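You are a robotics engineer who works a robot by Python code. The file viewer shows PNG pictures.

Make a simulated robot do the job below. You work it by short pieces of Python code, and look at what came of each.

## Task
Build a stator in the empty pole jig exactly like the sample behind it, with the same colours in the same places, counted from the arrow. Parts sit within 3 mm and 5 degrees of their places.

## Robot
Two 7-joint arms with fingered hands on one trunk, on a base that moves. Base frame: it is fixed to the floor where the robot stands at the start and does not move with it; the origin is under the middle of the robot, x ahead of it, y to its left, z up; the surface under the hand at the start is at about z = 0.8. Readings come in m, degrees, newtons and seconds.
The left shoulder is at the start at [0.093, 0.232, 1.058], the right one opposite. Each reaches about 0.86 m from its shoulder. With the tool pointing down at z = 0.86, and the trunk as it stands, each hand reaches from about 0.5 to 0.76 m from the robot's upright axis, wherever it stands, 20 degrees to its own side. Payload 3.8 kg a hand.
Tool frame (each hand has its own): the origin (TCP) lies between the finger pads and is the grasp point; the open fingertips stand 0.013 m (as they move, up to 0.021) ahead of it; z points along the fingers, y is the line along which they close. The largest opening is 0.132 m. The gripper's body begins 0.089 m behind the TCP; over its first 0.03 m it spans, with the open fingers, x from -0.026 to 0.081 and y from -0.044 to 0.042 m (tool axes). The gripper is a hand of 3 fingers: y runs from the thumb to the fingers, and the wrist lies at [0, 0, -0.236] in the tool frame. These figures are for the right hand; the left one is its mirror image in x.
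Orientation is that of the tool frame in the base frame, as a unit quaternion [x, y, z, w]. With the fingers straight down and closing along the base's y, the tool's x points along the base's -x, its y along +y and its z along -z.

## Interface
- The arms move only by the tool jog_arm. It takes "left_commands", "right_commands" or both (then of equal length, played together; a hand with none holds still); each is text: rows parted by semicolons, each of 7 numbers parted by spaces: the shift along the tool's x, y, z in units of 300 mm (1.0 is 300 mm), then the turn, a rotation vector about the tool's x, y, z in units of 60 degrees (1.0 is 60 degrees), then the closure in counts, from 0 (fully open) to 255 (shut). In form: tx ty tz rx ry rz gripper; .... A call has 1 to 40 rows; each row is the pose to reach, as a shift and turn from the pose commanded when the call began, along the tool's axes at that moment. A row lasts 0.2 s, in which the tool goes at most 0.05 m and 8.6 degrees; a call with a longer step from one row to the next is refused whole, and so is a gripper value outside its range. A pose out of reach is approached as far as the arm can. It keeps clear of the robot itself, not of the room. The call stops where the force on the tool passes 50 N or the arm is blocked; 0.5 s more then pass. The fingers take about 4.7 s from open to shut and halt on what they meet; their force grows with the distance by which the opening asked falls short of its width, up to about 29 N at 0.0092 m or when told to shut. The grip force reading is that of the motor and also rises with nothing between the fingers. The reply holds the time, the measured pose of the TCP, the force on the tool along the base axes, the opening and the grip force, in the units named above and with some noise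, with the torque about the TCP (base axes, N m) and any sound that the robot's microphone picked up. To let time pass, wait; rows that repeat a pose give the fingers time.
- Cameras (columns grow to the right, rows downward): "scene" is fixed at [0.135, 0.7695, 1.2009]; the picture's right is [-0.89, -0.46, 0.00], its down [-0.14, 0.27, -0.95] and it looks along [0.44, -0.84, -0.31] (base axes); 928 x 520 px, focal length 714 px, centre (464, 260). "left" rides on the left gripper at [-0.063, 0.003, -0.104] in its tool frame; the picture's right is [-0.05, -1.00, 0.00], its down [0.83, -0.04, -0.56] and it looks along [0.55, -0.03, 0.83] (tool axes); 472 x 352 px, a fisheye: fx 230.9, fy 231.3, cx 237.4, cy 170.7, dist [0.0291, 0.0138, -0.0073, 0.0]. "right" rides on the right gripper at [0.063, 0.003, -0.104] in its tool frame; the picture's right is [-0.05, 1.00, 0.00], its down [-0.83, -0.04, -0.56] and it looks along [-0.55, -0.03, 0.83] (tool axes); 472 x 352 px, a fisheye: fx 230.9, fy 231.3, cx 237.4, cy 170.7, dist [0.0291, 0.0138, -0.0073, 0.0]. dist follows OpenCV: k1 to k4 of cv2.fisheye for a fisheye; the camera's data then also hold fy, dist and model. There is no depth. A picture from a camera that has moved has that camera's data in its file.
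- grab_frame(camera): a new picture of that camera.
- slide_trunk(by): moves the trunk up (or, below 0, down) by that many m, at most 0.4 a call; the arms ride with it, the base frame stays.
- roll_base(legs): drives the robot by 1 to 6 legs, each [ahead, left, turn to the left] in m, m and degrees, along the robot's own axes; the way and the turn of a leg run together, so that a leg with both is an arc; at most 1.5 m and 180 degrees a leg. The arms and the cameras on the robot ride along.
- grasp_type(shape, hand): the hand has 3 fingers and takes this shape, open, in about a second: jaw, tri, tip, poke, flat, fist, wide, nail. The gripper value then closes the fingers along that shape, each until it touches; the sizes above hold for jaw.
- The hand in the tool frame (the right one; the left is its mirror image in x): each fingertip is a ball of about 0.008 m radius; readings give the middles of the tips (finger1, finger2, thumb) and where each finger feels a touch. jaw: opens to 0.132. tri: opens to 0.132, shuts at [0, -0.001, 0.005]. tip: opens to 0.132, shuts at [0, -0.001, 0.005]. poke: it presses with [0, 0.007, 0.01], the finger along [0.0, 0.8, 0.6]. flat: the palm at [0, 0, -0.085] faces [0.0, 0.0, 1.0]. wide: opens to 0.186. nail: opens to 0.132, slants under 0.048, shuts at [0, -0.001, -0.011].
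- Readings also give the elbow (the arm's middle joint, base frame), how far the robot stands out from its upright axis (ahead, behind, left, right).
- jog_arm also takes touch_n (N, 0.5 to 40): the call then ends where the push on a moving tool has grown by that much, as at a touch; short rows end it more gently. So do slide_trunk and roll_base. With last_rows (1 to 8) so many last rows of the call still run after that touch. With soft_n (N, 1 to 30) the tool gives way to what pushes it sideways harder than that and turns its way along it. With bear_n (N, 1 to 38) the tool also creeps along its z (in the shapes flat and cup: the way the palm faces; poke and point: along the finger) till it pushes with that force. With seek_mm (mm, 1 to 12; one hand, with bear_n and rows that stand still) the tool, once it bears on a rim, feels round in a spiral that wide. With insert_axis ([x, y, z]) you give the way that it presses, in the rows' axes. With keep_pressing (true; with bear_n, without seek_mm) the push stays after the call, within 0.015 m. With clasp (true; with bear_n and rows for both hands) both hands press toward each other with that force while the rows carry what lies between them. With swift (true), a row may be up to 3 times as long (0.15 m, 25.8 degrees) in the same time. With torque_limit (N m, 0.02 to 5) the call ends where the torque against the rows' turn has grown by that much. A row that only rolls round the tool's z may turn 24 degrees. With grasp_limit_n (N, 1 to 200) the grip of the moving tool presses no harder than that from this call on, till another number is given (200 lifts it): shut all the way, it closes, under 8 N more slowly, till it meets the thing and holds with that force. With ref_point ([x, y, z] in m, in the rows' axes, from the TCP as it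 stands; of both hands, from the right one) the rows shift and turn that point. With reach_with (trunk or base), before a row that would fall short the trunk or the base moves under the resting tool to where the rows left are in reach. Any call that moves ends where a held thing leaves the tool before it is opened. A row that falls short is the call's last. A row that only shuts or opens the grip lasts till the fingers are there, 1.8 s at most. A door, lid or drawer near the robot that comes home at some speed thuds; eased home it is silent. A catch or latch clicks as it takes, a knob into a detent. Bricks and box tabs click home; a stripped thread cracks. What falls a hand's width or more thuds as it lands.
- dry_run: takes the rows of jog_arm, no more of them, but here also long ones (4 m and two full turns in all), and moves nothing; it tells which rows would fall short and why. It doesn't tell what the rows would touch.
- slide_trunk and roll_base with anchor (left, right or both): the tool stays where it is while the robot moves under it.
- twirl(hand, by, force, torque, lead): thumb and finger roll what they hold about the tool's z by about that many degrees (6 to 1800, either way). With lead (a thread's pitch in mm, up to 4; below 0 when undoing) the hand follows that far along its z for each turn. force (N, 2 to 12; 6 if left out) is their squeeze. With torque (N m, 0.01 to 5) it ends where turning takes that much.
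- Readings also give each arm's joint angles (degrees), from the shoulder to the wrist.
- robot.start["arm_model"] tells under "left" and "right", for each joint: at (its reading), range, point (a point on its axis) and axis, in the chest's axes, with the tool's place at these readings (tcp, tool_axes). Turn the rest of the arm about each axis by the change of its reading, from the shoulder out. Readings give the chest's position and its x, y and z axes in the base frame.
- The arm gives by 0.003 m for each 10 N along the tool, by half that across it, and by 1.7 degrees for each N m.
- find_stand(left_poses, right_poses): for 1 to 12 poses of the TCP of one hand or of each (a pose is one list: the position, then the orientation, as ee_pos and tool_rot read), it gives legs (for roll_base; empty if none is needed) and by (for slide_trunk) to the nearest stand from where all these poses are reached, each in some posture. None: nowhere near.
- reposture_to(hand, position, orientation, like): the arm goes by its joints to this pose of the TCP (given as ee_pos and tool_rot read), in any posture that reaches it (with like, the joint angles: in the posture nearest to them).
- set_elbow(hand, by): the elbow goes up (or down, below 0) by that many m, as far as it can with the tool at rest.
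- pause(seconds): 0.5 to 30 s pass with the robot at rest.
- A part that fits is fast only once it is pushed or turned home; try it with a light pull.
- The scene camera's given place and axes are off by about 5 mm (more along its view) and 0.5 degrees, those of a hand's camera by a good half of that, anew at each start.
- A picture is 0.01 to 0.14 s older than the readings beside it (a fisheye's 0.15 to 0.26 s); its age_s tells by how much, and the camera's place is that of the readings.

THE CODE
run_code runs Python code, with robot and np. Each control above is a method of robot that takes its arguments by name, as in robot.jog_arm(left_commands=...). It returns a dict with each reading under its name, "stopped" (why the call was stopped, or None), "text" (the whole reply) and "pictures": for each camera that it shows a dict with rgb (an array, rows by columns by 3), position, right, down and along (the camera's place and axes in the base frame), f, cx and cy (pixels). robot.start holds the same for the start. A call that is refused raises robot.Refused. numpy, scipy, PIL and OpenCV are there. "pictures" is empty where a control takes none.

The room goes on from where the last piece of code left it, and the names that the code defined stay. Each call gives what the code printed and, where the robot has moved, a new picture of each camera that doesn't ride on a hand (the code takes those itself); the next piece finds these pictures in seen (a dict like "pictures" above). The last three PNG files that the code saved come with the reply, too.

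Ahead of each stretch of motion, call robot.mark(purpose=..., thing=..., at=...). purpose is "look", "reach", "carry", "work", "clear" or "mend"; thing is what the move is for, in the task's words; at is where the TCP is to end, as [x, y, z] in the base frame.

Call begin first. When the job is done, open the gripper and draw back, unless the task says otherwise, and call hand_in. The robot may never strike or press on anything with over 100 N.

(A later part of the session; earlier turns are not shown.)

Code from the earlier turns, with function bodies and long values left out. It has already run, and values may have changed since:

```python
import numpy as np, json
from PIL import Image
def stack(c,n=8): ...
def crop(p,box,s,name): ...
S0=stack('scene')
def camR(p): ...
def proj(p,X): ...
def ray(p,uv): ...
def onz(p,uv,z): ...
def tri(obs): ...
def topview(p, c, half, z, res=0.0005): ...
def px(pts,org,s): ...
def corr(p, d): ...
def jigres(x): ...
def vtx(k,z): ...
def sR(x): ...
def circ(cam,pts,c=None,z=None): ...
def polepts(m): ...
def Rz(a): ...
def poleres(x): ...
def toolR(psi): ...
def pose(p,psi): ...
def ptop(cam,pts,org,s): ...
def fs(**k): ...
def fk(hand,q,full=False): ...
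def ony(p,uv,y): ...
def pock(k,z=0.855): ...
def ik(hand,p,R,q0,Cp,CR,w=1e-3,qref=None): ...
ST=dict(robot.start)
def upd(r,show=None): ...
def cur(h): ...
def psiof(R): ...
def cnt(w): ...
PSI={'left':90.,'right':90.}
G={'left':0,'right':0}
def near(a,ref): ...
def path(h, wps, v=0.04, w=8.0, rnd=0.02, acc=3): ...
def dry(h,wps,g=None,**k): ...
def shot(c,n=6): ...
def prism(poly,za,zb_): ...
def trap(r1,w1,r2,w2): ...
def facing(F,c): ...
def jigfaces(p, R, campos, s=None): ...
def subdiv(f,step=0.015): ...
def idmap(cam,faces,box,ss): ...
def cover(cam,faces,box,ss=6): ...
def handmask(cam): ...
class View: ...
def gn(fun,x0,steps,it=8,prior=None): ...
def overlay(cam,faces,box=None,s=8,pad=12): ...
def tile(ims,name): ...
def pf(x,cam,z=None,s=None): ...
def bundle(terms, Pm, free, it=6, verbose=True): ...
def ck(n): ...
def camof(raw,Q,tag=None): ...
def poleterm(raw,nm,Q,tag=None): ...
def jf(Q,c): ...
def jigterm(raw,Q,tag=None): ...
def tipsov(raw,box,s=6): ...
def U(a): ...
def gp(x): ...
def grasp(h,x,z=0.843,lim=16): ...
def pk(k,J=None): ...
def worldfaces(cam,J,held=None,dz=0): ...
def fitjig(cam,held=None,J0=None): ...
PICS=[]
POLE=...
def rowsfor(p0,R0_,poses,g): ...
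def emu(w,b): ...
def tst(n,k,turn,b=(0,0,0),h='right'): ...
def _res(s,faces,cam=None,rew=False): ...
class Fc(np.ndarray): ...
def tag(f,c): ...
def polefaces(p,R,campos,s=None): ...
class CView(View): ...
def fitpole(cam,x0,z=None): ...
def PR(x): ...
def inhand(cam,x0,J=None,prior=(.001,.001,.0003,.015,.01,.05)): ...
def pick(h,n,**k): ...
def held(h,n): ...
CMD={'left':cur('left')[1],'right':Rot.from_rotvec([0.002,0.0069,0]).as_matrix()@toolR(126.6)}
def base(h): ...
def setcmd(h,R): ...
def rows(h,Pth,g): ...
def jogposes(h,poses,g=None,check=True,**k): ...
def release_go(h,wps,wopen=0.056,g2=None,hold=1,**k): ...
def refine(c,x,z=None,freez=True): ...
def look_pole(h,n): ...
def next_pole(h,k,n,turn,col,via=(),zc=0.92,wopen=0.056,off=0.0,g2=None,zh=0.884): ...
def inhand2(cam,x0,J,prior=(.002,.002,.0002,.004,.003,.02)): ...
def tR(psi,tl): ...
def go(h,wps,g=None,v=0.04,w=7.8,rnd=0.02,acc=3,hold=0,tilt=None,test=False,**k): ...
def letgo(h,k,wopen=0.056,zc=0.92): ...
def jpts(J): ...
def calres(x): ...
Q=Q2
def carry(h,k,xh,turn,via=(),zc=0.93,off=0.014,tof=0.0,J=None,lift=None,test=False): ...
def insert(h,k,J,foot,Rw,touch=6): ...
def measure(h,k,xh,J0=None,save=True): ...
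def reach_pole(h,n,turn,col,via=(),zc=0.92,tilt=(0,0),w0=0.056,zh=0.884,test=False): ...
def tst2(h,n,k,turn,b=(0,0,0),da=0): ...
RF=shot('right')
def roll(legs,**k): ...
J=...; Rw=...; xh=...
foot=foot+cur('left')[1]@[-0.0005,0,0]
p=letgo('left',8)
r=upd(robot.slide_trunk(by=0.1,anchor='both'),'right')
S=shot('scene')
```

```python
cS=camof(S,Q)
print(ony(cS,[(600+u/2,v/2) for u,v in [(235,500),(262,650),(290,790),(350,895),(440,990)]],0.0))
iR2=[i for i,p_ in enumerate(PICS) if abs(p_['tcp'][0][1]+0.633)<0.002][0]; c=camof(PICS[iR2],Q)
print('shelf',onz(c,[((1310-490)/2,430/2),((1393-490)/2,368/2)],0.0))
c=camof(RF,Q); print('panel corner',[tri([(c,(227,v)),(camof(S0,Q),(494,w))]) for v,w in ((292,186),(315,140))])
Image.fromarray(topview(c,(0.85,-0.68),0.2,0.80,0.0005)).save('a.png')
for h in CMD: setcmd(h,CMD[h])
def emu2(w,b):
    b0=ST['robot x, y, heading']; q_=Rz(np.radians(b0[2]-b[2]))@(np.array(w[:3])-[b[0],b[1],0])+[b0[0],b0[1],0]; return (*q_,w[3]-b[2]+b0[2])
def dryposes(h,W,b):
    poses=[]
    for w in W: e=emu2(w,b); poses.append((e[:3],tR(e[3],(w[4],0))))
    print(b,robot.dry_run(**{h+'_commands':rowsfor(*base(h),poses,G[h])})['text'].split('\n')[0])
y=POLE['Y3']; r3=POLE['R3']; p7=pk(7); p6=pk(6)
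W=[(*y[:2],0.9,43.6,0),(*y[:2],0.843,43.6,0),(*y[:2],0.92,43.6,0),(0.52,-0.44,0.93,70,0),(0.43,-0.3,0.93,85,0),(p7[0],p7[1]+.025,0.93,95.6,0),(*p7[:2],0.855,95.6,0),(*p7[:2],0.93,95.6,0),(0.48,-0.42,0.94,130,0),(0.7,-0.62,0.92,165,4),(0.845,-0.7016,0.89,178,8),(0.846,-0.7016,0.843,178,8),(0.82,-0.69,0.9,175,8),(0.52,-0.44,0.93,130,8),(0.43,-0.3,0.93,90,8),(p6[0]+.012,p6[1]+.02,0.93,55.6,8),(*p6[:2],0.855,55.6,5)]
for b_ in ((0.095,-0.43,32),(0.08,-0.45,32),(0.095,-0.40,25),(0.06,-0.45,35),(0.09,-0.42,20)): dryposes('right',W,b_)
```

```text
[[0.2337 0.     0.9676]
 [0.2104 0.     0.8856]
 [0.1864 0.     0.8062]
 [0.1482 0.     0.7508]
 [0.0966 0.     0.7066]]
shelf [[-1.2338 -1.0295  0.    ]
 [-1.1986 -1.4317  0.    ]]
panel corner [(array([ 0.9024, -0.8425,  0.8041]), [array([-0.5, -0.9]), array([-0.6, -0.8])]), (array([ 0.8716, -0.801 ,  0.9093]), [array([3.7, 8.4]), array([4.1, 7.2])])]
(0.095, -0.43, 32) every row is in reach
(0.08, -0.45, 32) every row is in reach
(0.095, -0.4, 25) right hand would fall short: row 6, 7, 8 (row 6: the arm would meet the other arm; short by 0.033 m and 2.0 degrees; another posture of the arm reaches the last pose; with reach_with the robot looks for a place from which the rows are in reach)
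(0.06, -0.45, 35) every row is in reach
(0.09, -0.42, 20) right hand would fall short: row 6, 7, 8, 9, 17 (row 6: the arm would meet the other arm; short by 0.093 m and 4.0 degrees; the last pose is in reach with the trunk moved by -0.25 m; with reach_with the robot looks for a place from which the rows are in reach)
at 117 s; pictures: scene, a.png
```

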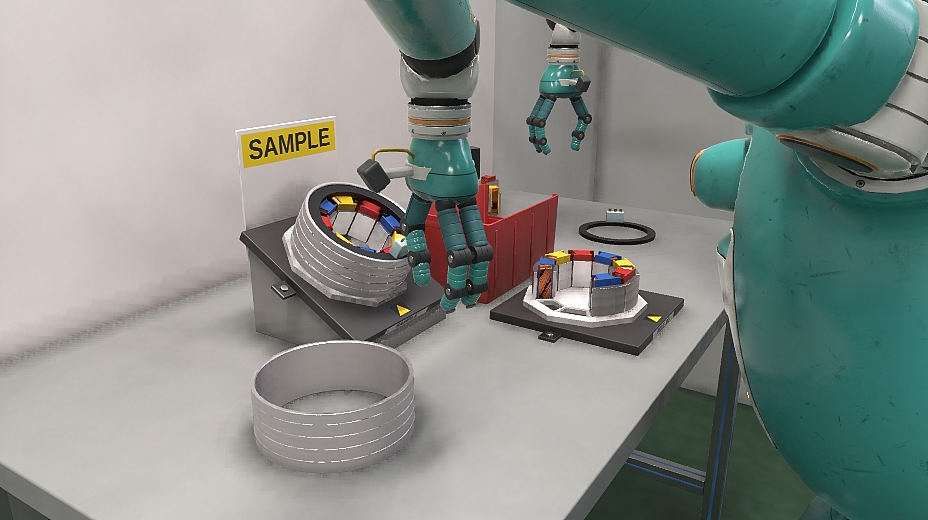

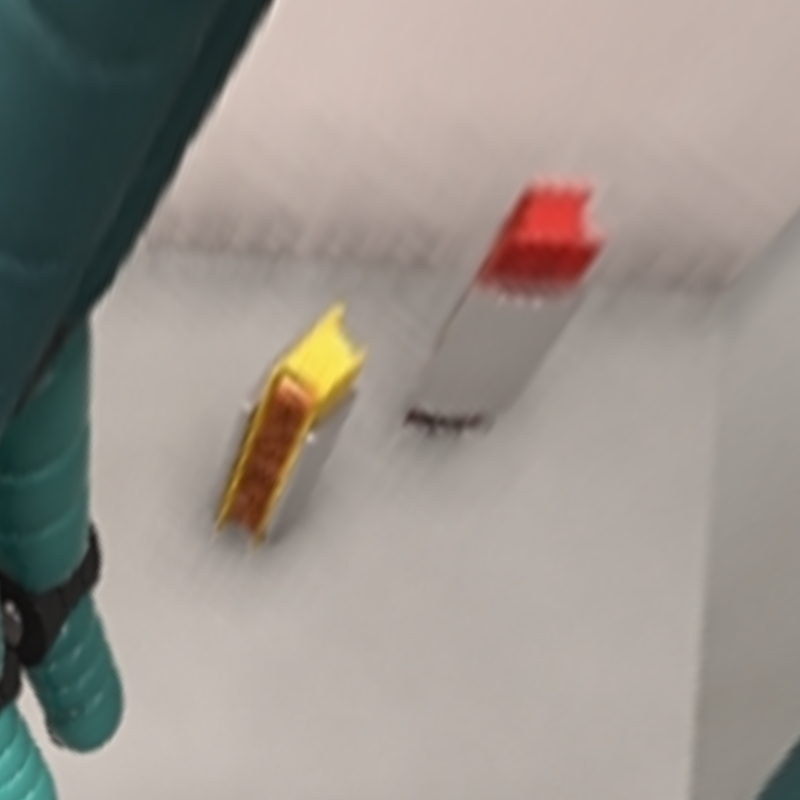

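```python
def legto(b):
    b0=ST['robot x, y, heading']; th=np.radians(b[2]-b0[2]); d=Rz(-np.radians(b0[2])-th/2)@[b[0]-b0[0],b[1]-b0[1],0]/np.sinc(th/2/np.pi); return [float(d[0]),float(d[1]),float(b[2]-b0[2])]
leg=legto((0.10,-0.42,27)); print(leg)
robot.mark(purpose='reach',thing='far yellow pole',at=[0.795,-0.607,0.843])
r=roll([leg],anchor='both'); print(r['text'])
RG=shot('right'); c=camof(RG,Q); crop(RG,(0,0,472,352),2,'a.png')
for n in ('Y3','R3'):
    x,e=fitpole(c,POLE[n]); print(n,x,x-POLE[n],e)
```

```text
[-0.07137412538459224, -0.4170570026232564, 27.0]
t 126.2 stopped: None | pos [0.4685 0.1906 0.9493] psi 150.00 zaxis [0. 0.] F [0.6, 0.4, 0.3] T [-0.01, 0.01, -0.01] open 0.056 gf 0.1 q [107.5, 65.0, -98.0, 60.2, -69.5, 80.6, -42.4]
[0.0996, -0.422, 27.1] [0.1113, -0.4123, 1.1509] [[0.8559, 0.4369, -0.2769], [-0.4547, 0.8906, -0.0004], [0.2464, 0.1263, 0.9609]] [ 0.6141 -0.5188  0.9792] {'left': np.float64(150.00145556165475), 'right': np.float64(55.339261693136464)}
clock: 126.2
left_ee_pos: [0.4685, 0.1906, 0.9493]
left_tool_rot: [-0.5, 0.866, 0.0, 0.0]
left_contact_force: [0.6, 0.4, 0.3]
left_torque: [-0.01, 0.01, -0.01]
left_opening: 0.056
left_gripper_force: 0.1
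left_shape: jaw
left_fingertips: [[-0.012, 0.037, 0.0056], [0.012, 0.0356, 0.0052], [-0.0003, -0.0368, 0.004]]
left_joint angles: [107.5, 65.0, -98.0, 60.2, -69.5, 80.6, -42.4]
left_elbow: [0.1847, 0.0993, 1.2272]
right_ee_pos: [0.6141, -0.5188, 0.9792]
right_tool_rot: [0.298, 0.955, 0.004, 0.0]
right_contact_force: [-0.1, -0.6, 0.1]
right_torque: [-0.03, -0.04, 0.01]
right_opening: 0.0549
right_gripper_force: 0.0
right_shape: jaw
right_fingertips: [[0.0118, 0.036, 0.0049], [-0.0121, 0.0357, 0.0052], [0.0006, -0.0377, 0.0044]]
right_joint angles: [114.4, 93.5, -96.0, 118.5, 104.7, -78.9, 17.6]
right_elbow: [0.4998, -0.7931, 1.263]
trunk travel left (down, up): [-0.446, 0.036]
robot x, y, heading: [0.0996, -0.422, 27.1]
stands out: [0.681, 0.28, 0.499, 0.592]
chest position: [0.1113, -0.4123, 1.1509]
chest axes: [[0.8559, 0.4369, -0.2769], [-0.4547, 0.8906, -0.0004], [0.2464, 0.1263, 0.9609]]
Y3 [ 0.7924 -0.6096 42.957 ] [-0.0004 -0.0005 -0.643 ] 5.776211675019183
R3 [  0.8474  -0.7016 175.9176] [-0.0014  0.     -2.2824] 6.001688549869023
at 126 s; pictures: scene, a.png
```

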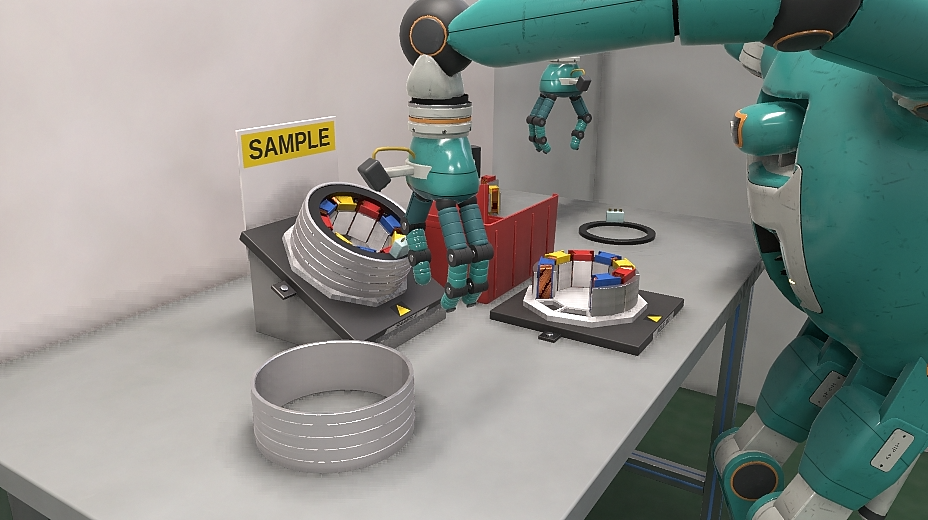

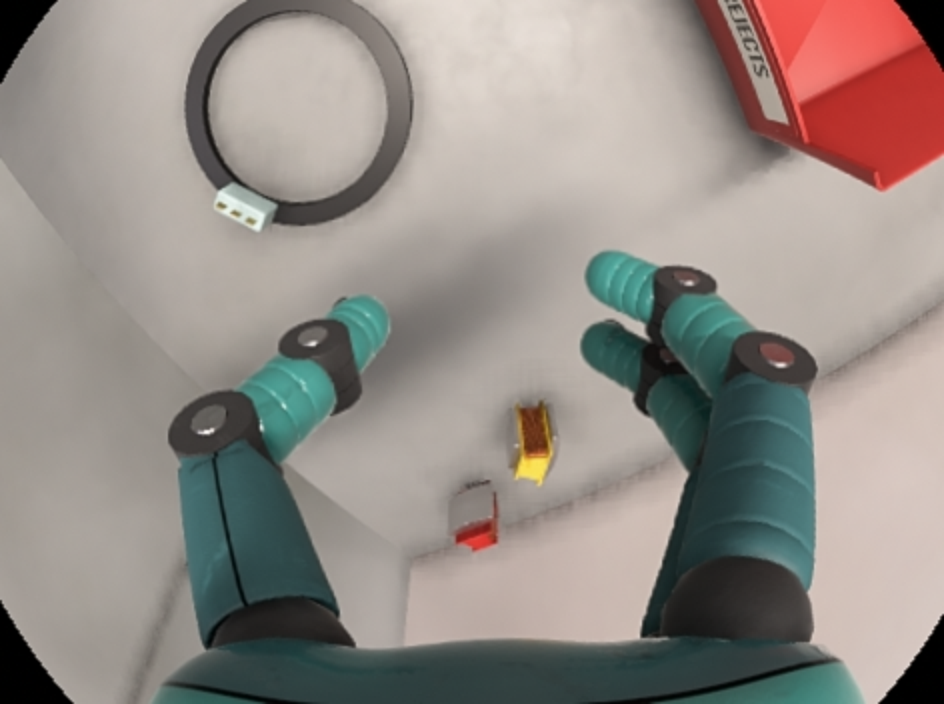

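```python
dryposes('right',W,ST['robot x, y, heading'])
x=POLE['Y3']; g_=gp(x)
robot.mark(purpose='reach',thing='yellow pole',at=[float(g_[0]),float(g_[1]),0.843])
go('right',[(g_[0]-0.008,g_[1]+0.004,0.912,43.4),(*g_,0.884,43.4)],hold=2)
x=look_pole('right','Y3'); c=camof(PICS[-1],Q); x3,e=fitpole(c,POLE['R3']); print(x3,refine(c,x3))
```

```text
[0.0996, -0.422, 27.1] every row is in reach
t 128.4 stopped: None | pos [ 0.7955 -0.6071  0.8851] psi 43.84 zaxis [0.0016 0.0037] F [1.1, 0.5, -0.1] T [-0.02, 0.04, 0.01] open 0.0549 gf 0.0 q [98.8, 80.9, -100.2, 71.8, 109.6, -70.5, -9.4]
    {'left_mean force': [-0.2, -0.08, 0.07], 'right_mean force': [0.49, 0.18, -0.3], "right joints allow a turn about the tool's z of": [180.0, -160.0]}
Y3 [ 0.793  -0.6102 44.0892] z 0.7996572427810504 moved [ 0.0002 -0.0011  0.4892] rms 7.4
[  0.8494  -0.7024 177.499 ] [  0.8501  -0.7033 177.1978   0.7992]
at 128 s; pictures: scene, a.png
```

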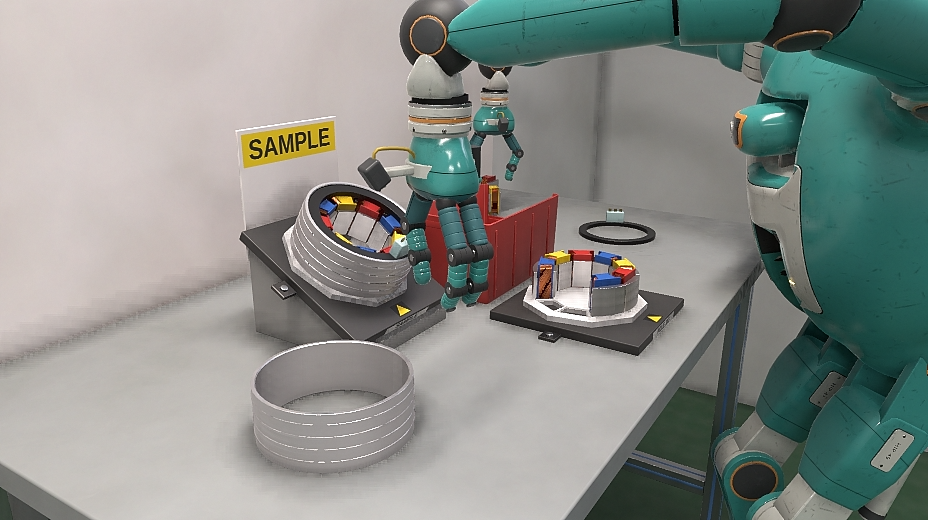

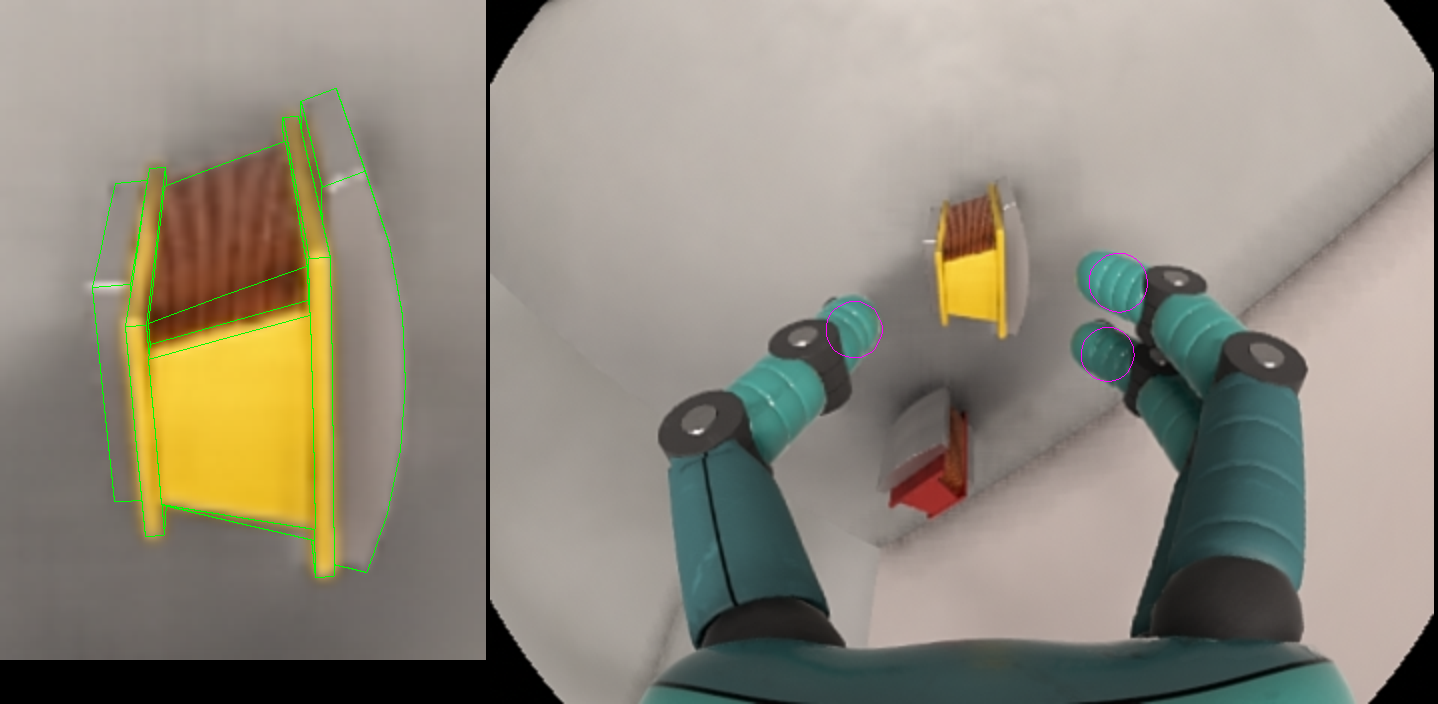

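```python
POLE['R3']=np.array([0.8497,-0.7028,177.4])
print('panel',onz(c,[((878-490)/2,546/2),((1100-490)/2,428/2),((1400-490)/2,180/2)],0.8))
xh=pick('right','Y3')
if 0.026<ST['right_opening']<0.034:
    J,xh,d,foot,Rw=carry('right',7,xh,95,lift=(0.792,-0.605,0.895,44),via=[(0.68,-0.46,0.99,60),(0.485,-0.20,0.99,88)],off=0.012,zc=0.94)
```

```text
panel [[ 0.9033 -0.8427  0.8   ]
 [ 0.9297 -0.6495  0.8   ]
 [ 0.9385 -0.4237  0.8   ]]
t 131.3 stopped: None | pos [ 0.7931 -0.6063  0.8425] psi 44.46 zaxis [0.0023 0.0055] F [0.6, 0.5, -0.1] T [0.03, -0.04, 0.08] open 0.0298 gf 15.6 q [93.8, 78.7, -99.8, 70.9, 109.1, -65.7, -9.9]
    {'left_mean force': [0.16, -0.05, -0.03], 'right_mean force': [0.01, 0.29, 0.02], 'right_touch': [[0.0111, 0.0185, 0.0052], [-0.0114, 0.0175, 0.0041], [-0.0006, -0.0154, 0.0039]], "right joints allow a turn about the tool's z of": [190.0, -160.0]}
shift [ 0.001   0.0005 -0.1629] 
xh [-0.003  -0.0018 -0.0004  0.0055 -0.0023  0.0093] 
x6 [-0.003  -0.0018 -0.0004  0.0023 -0.0054  0.0089]
t 136.3 stopped: None | pos [ 0.4216 -0.0967  0.8762] psi 95.27 zaxis [-0.0022  0.0039] F [0.2, -0.5, -2.6] T [0.03, -0.02, -0.01] open 0.0297 gf 16.2 q [115.8, 12.2, -93.5, 73.4, 103.5, -72.0, 13.9]
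    {'left_mean force': [0.09, -0.33, -0.03], 'right_mean force': [0.13, 0.25, -3.54], 'right_touch': [[0.0119, 0.0181, 0.0043], [-0.0111, 0.0178, 0.0054], [-0.0003, -0.0162, 0.0037]], "right joints allow a turn about the tool's z of": [180.0, -180.0]}
jig [ 0.4295 -0.1604 -4.5471  0.0014] 
inhand [-0.0009 -0.0008 -0.0001  0.0271  0.0005  0.0019] 
       [-0.0001 -0.0006 -0.0003  0.0225  0.0025  0.0158] 
foot [ 0.4221 -0.0982  0.8334] tilt deg [0.0866 1.2001] corr [ 0.0023 -0.0078  0.6842] radial/tang mm -8.0 -1.5
at 136 s; pictures: scene, b.png, a.png
```

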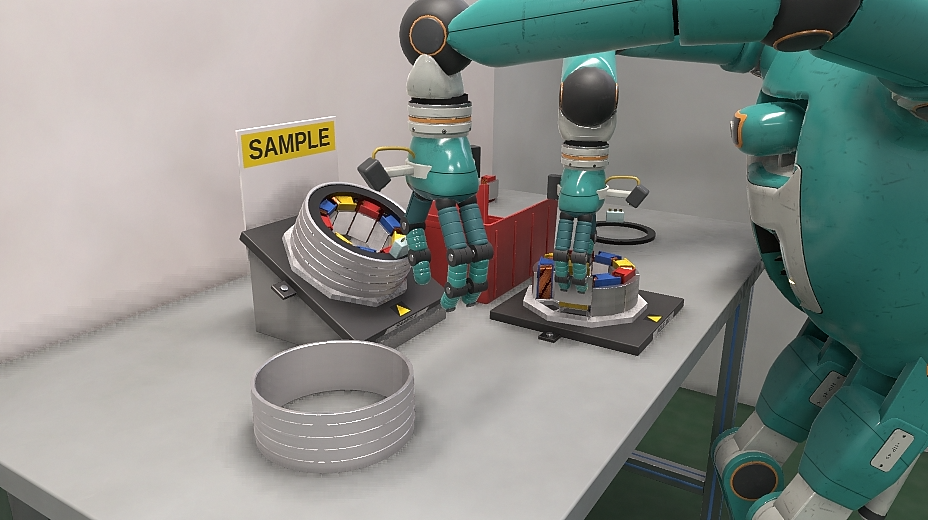

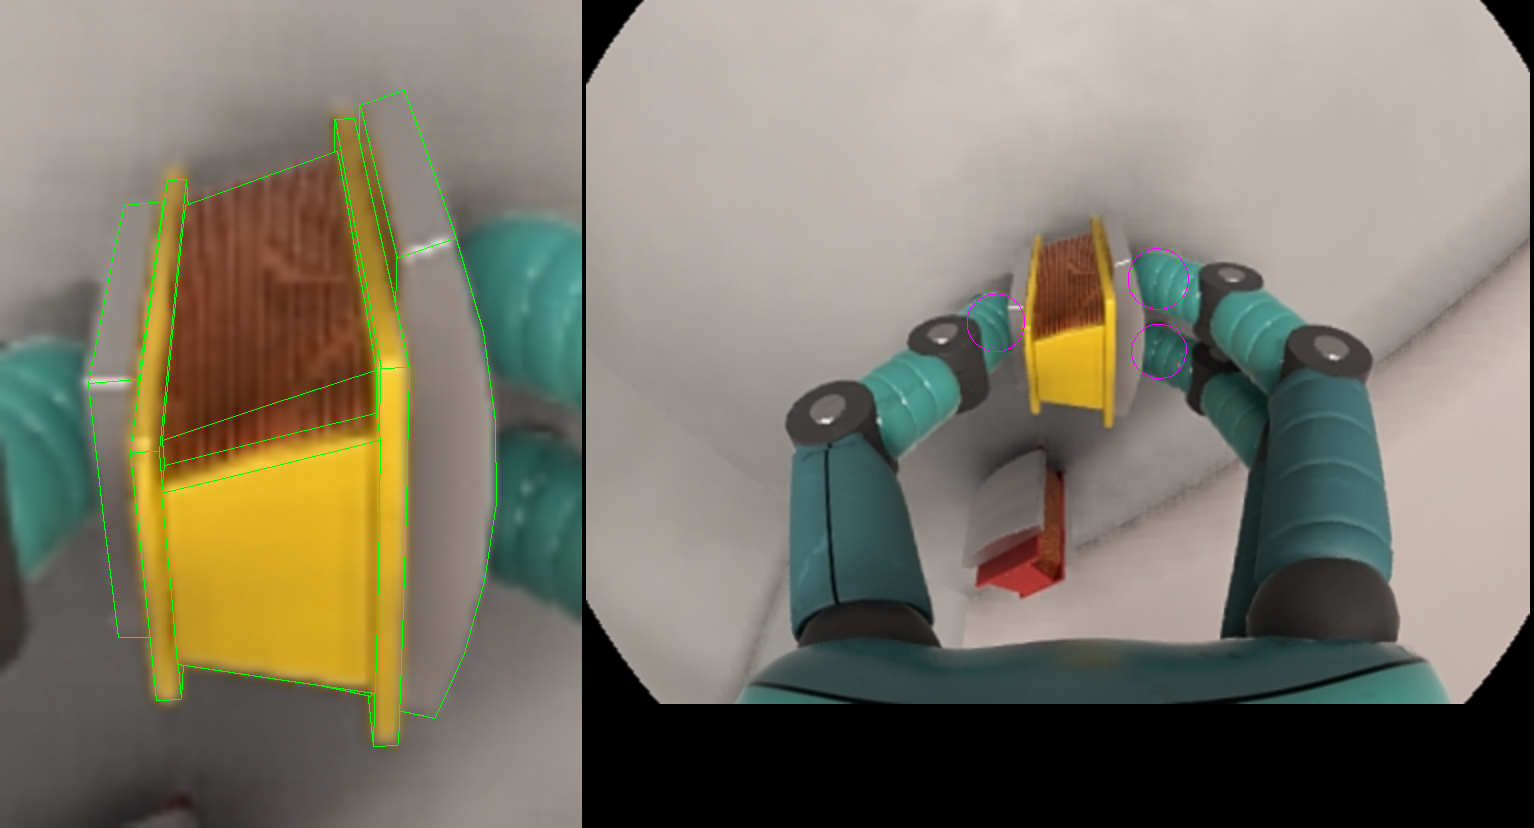

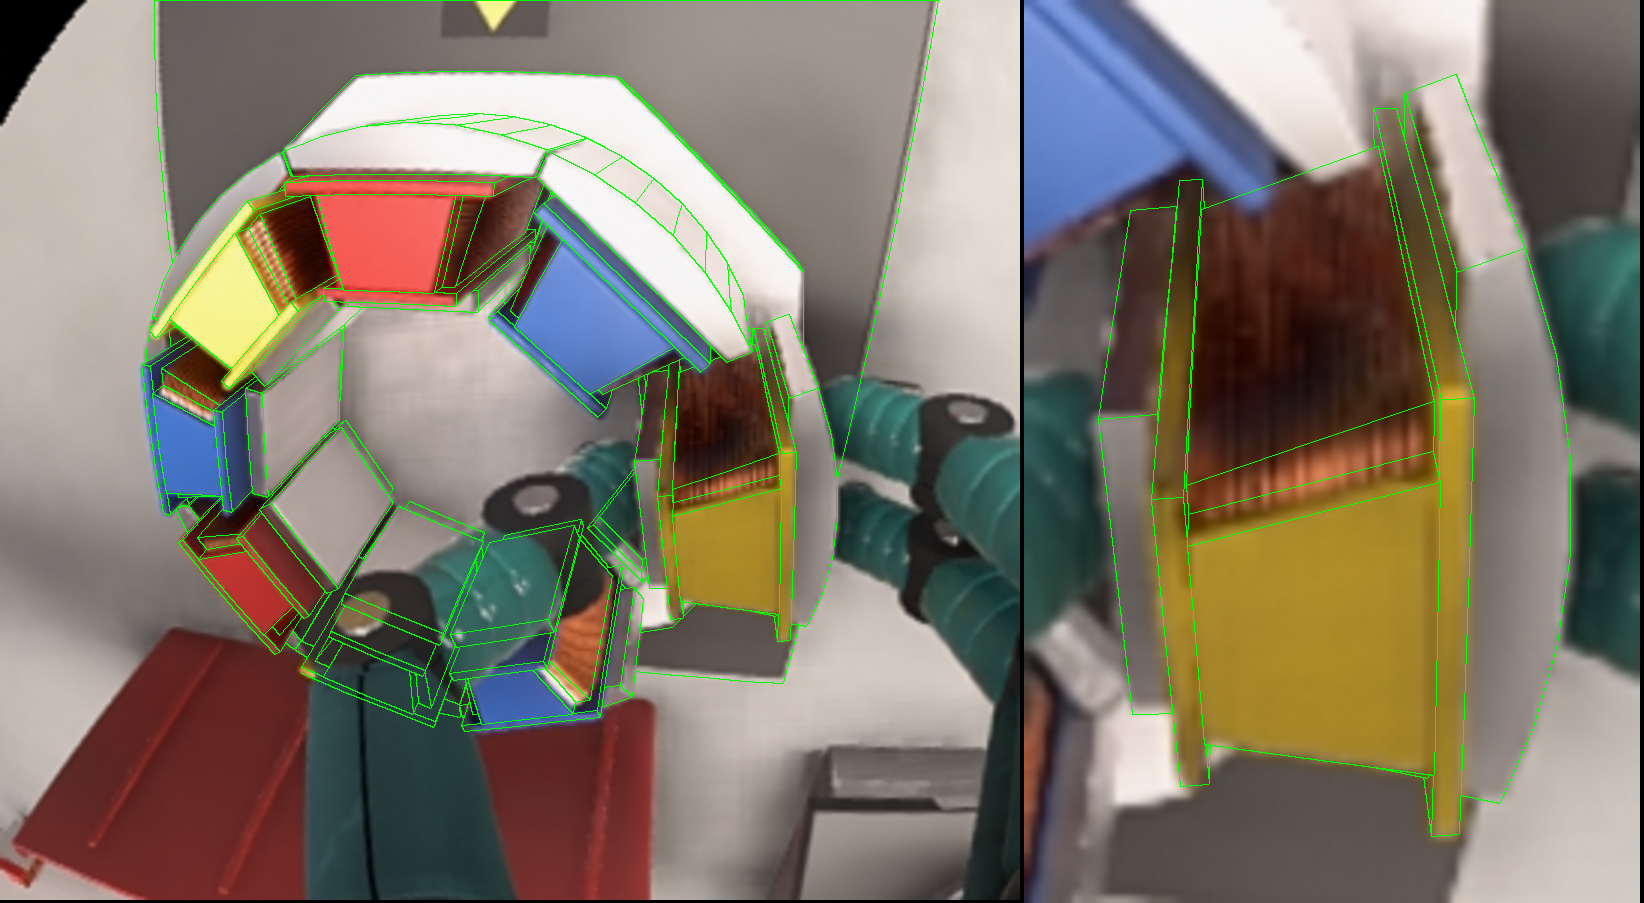

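```python
dz=insert('right',7,J,foot,Rw)
```

```text
t 139.2 stopped: stopped in row 11 (right hand): the force on the tool changed by as much as was asked; the commanded pose now lies on the row's line, as far along as the tool got | pos [ 0.4241 -0.1059  0.8565] psi 96.31 zaxis [-0.0009  0.016 ] F [0.1, -1.8, -1.7] T [-0.04, -0.01, -0.04] open 0.0296 gf 16.0 q [113.8, 13.2, -94.5, 75.9, 100.8, -69.8, 14.5]
    {'right_touch': [[0.0112, 0.0182, 0.005], [-0.0107, 0.0188, 0.0044], [-0.0001, -0.016, 0.0036]], "right joints allow a turn about the tool's z of": [160.0, -180.0], 'stopped in row 11 (right hand)': "the force on the tool changed by as much as was asked; the commanded pose now lies on the row's line, as far along as the tool got"}
foot rel pocket mm: radial -0.9 tang -0.2 z 1.0
at 139 s; pictures: scene, c.png
```

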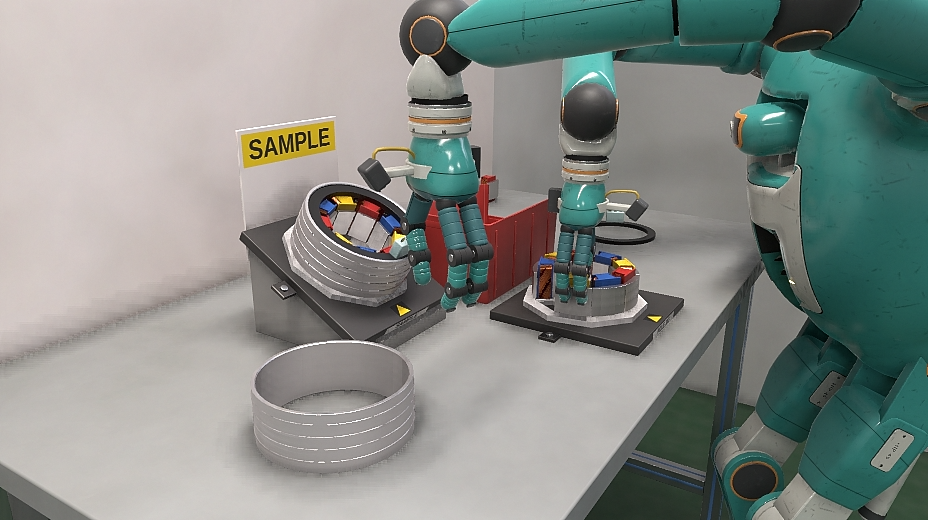

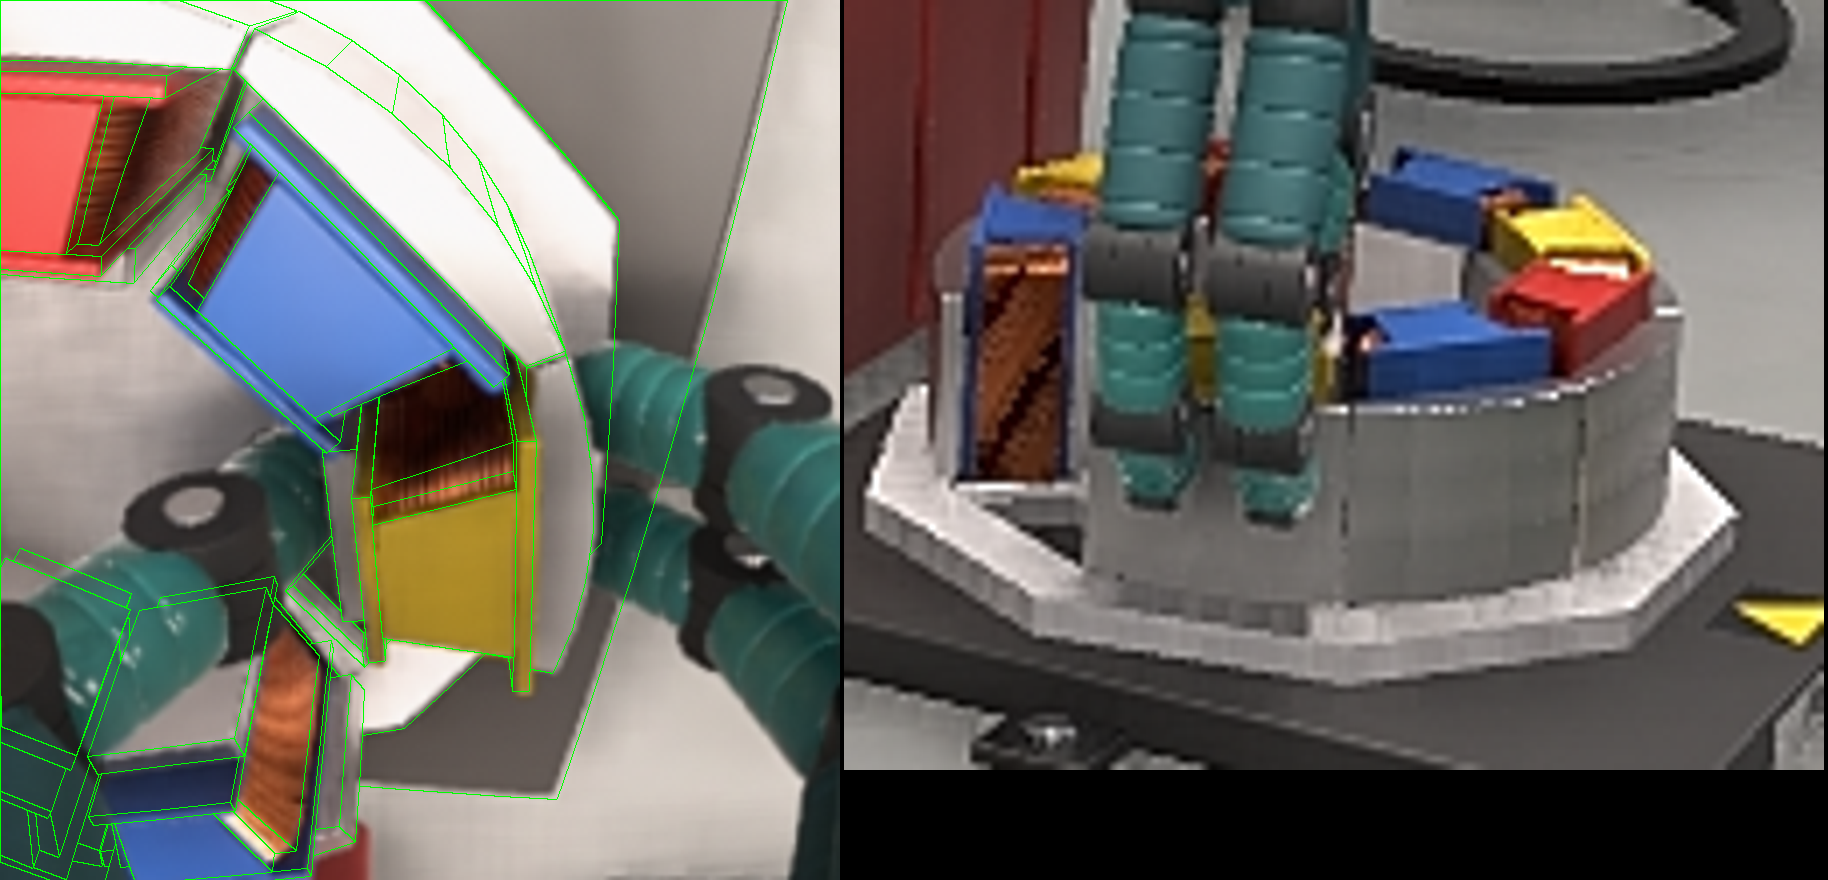

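```python
p=letgo('right',7,0.047)
x=POLE['R3']; g_=gp(x)+0.004*U(x[2])
robot.mark(purpose='reach',thing='red pole',at=[0.846,float(g_[1]),0.844])
go('right',[(p[0],p[1],0.925,PSI['right']),(0.49,-0.20,0.955,108),(0.68,-0.47,0.95,148),(g_[0]-0.012,g_[1]+0.01,0.905,x[2]),(*g_,0.884,x[2])],hold=2,tilt=(6,0))
x=look_pole('right','R3'); c=camof(PICS[-1],Q); Image.fromarray(topview(c,(0.86,-0.70),0.1,0.80,0.00025)).save('b.png')
```

```text
t 140.3 stopped: None | pos [ 0.4228 -0.1044  0.8562] psi 96.42 zaxis [-0.001  0.018] F [0.1, 0.4, -0.3] T [0.01, -0.01, 0.01] open 0.0462 gf 0.1 q [113.8, 13.1, -94.5, 75.7, 100.8, -69.8, 14.4]
    {'left_mean force': [0.29, -0.05, 0.04], 'right_mean force': [0.26, -0.89, -0.04], "right joints allow a turn about the tool's z of": [160.0, -180.0]}
t 145.4 stopped: None | pos [ 0.8454 -0.701   0.8815] psi 177.39 zaxis [0.1045 0.0005] F [-0.8, 0.7, -0.7] T [0.04, -0.01, 0.0] open 0.0465 gf 0.1 q [89.7, 83.1, -93.0, 58.2, 109.1, -68.0, -158.4]
    {'left_mean force': [-0.27, -0.03, 0.07], 'right_mean force': [0.06, -0.3, -0.28], "right joints allow a turn about the tool's z of": [340.0, -10.0]}
R3 [  0.8527  -0.6998 176.7959] z 0.7971693366126457 moved [ 0.003   0.003  -0.6041] rms 7.3
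at 145 s; pictures: scene, a.png, b.png
```

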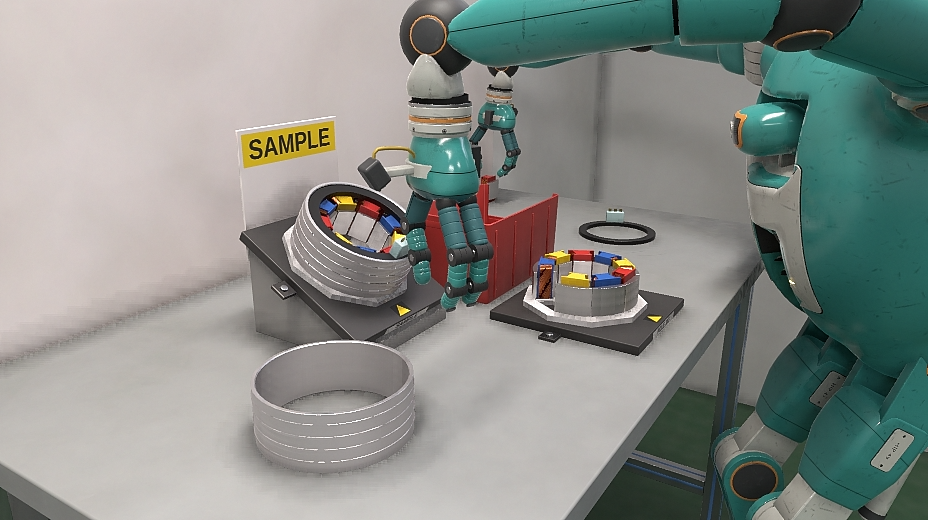

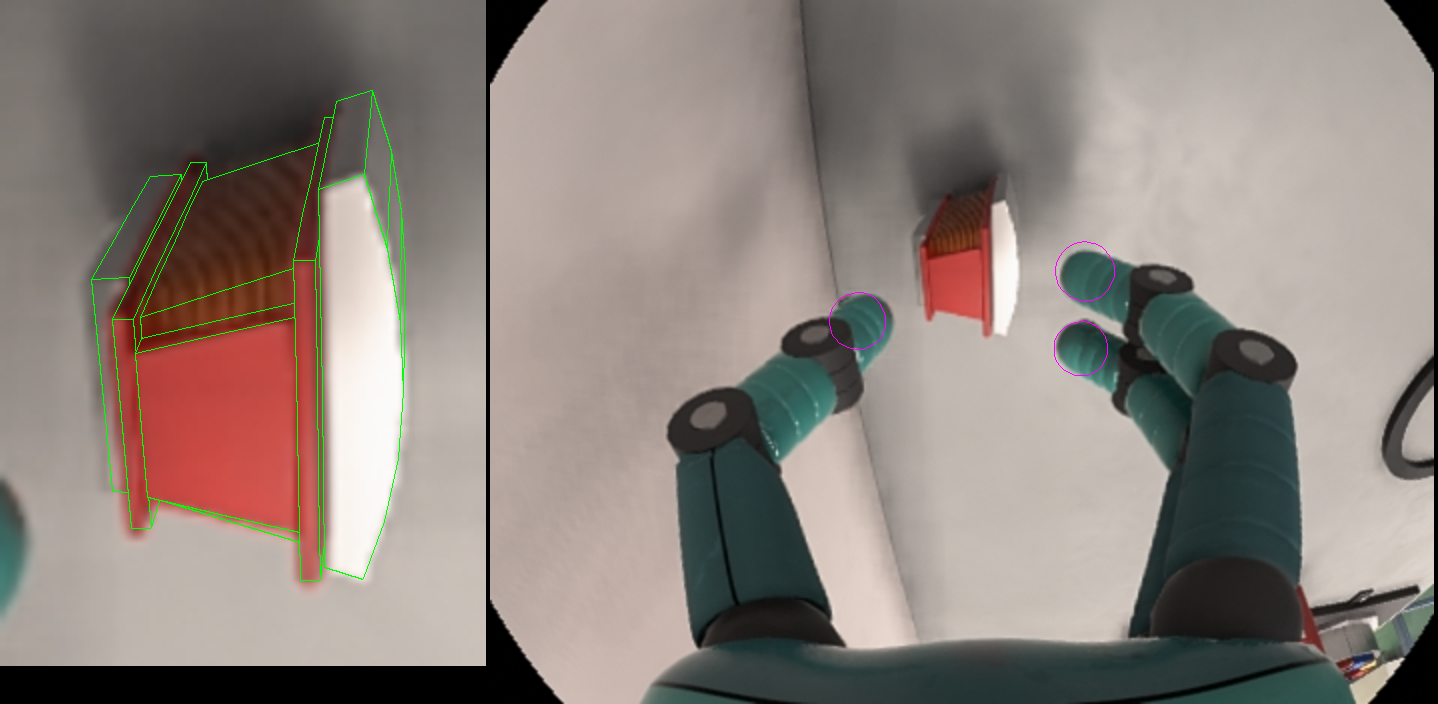

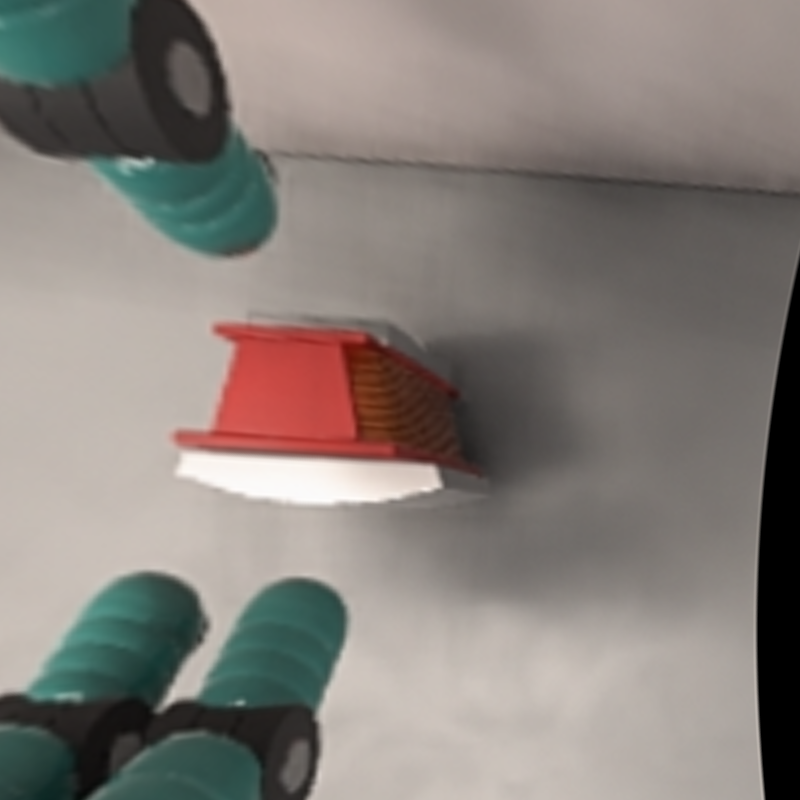

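```python
x=POLE['R3']; g_=gp(x)+0.0008*U(x[2])
r=go('right',[(*g_,0.870,x[2]),(*g_,0.843,x[2])],v=0.008,acc=1,rnd=0.006,touch_n=4)
if not r['stopped']:
    jogposes('right',[base('right')]*2,255,grasp_limit_n=16); xh=held('right','R3')
    carry('right',6,xh,55,lift=(0.84,-0.695,0.895,176),via=[(0.68,-0.46,0.99,130),(0.495,-0.19,0.99,70)],off=0.016,zc=0.94,test=True)
```

```text
t 147.3 stopped: None | pos [ 0.8482 -0.7013  0.8438] psi 176.90 zaxis [0.1017 0.0001] F [-0.4, 0.3, -0.7] T [0.01, -0.02, -0.03] open 0.0465 gf 0.1 q [85.2, 79.8, -92.2, 55.0, 109.7, -64.4, -159.0]
    {"right joints allow a turn about the tool's z of": [340.0, -10.0]}
t 148.9 stopped: None | pos [ 0.8478 -0.7015  0.8438] psi 176.90 zaxis [0.1017 0.0001] F [-0.2, -0.2, 0.1] T [-0.02, 0.07, -0.02] open 0.0296 gf 16.0 q [85.2, 79.8, -92.2, 55.0, 109.7, -64.5, -159.0]
    {'left_mean force': [-0.13, 0.26, 0.11], 'right_mean force': [-0.17, 0.02, -0.05], 'right_touch': [[0.0107, 0.0154, 0.0053], [-0.0106, 0.0145, 0.0063], [0.0003, -0.0195, 0.0033]], "right joints allow a turn about the tool's z of": [340.0, -10.0]}
shift [-0.0015 -0.0025  0.5682] 
xh [ 0.0006 -0.0033  0.0013 -0.1018  0.0052 -0.0078] 
x6 [ 0.0006 -0.0034  0.0012 -0.0832 -0.0099 -0.0019]
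26 every row is in reach
at 149 s; pictures: scene, b.png
```

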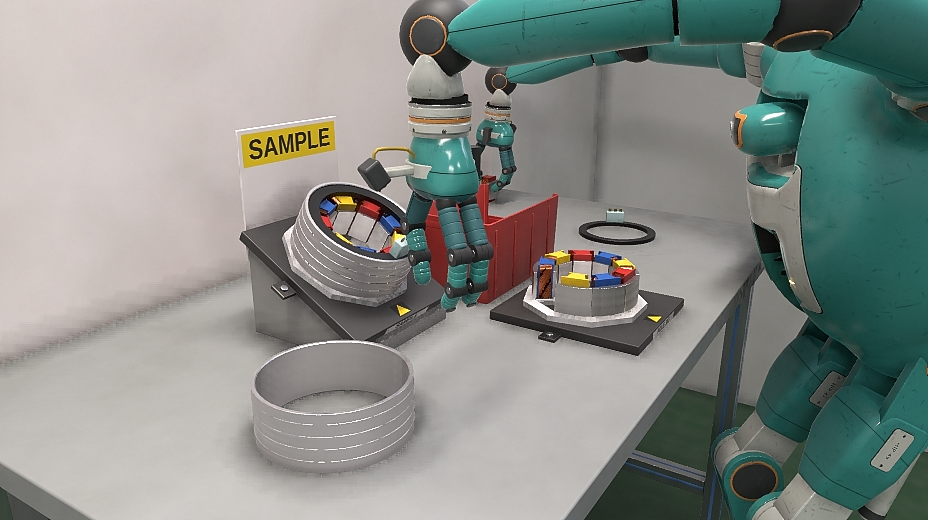

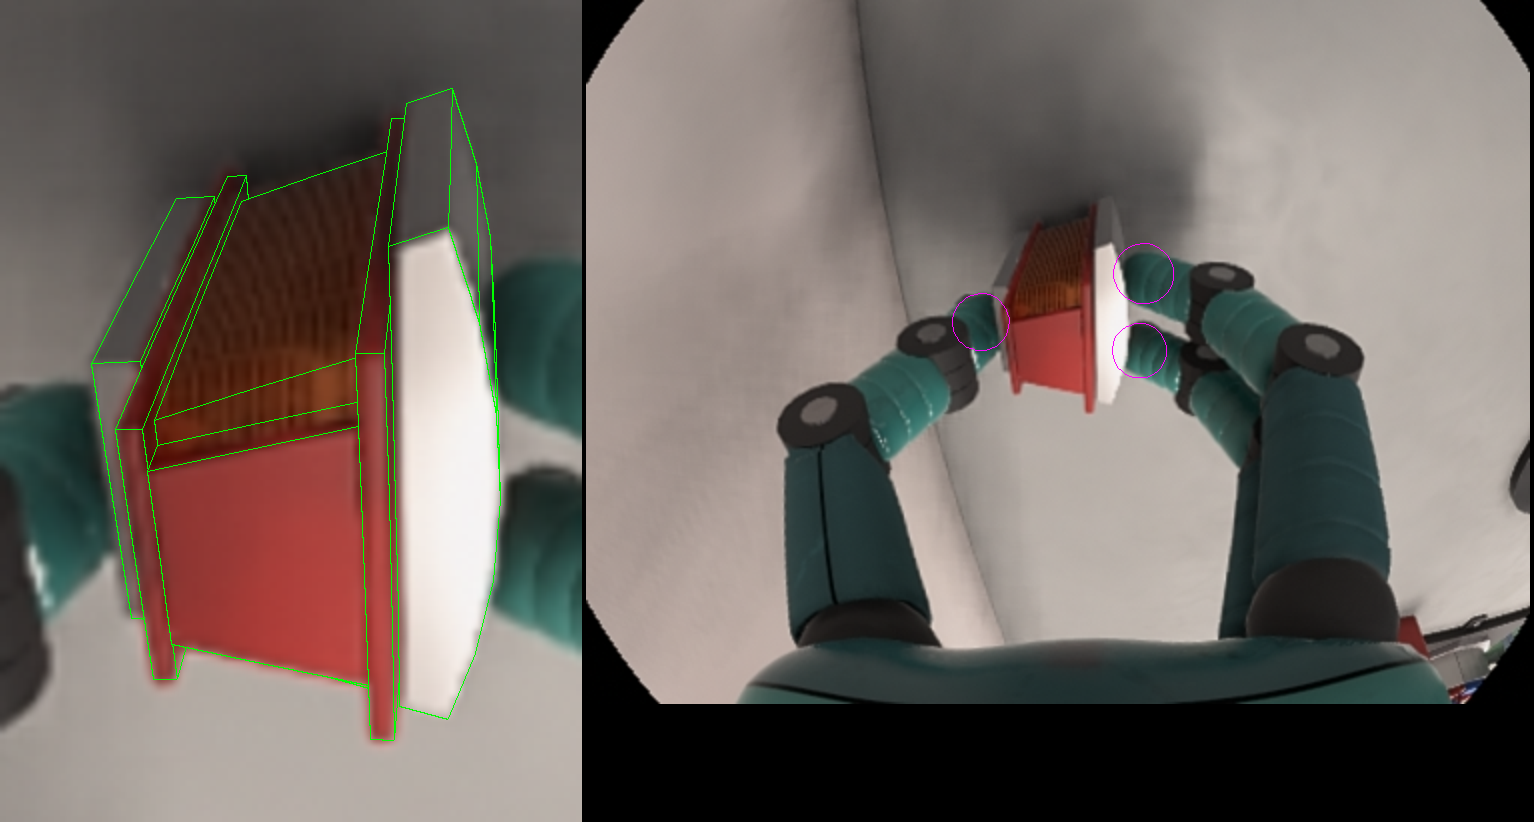

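```python
xh[3]=-0.072
P_=pk(6); a=near(P_[2],55); t_=P_[:2]-(tR(a,(4,0))@PR(xh)[0])[:2]; e=0.016*U(a)
robot.mark(purpose='carry',thing='red pole',at=[float(t_[0]),float(t_[1]),0.857])
go('right',[(0.84,-0.695,0.895,176),(0.68,-0.46,0.99,130),(0.495,-0.19,0.99,70),(*(t_+1.4*e),0.94,a),(*(t_+e),0.875,a)],hold=3,tilt=(4,0))
J,xh,d,foot,Rw=measure('right',6,xh)
```

```text
t 154.4 stopped: None | pos [ 0.4735 -0.1013  0.8745] psi 55.66 zaxis [-0.0336 -0.0545] F [0.5, 0.4, -3.6] T [0.01, -0.03, 0.0] open 0.0299 gf 16.1 q [115.4, 11.5, -96.9, 61.1, 110.6, -75.3, 40.5]
    {'left_mean force': [0.24, -0.38, -0.08], 'right_mean force': [-0.39, 0.22, -3.41], 'right_touch': [[0.0111, 0.0147, 0.0063], [-0.0109, 0.0144, 0.005], [0.0001, -0.02, 0.0027]], "right joints allow a turn about the tool's z of": [140.0, -210.0]}
jig [ 0.4307 -0.1616 -4.1714  0.0013] 
inhand [ 0.0025 -0.0057  0.0016 -0.0813 -0.0128  0.002 ] 
       [ 0.003  -0.0054  0.0019 -0.083  -0.0159  0.0124] 
foot [ 0.4691 -0.1042  0.8301] tilt deg [-1.4198 -0.2864] corr [-0.0077 -0.0123  0.5297] radial/tang mm -14.5 -0.5
at 154 s; pictures: scene, a.png
```

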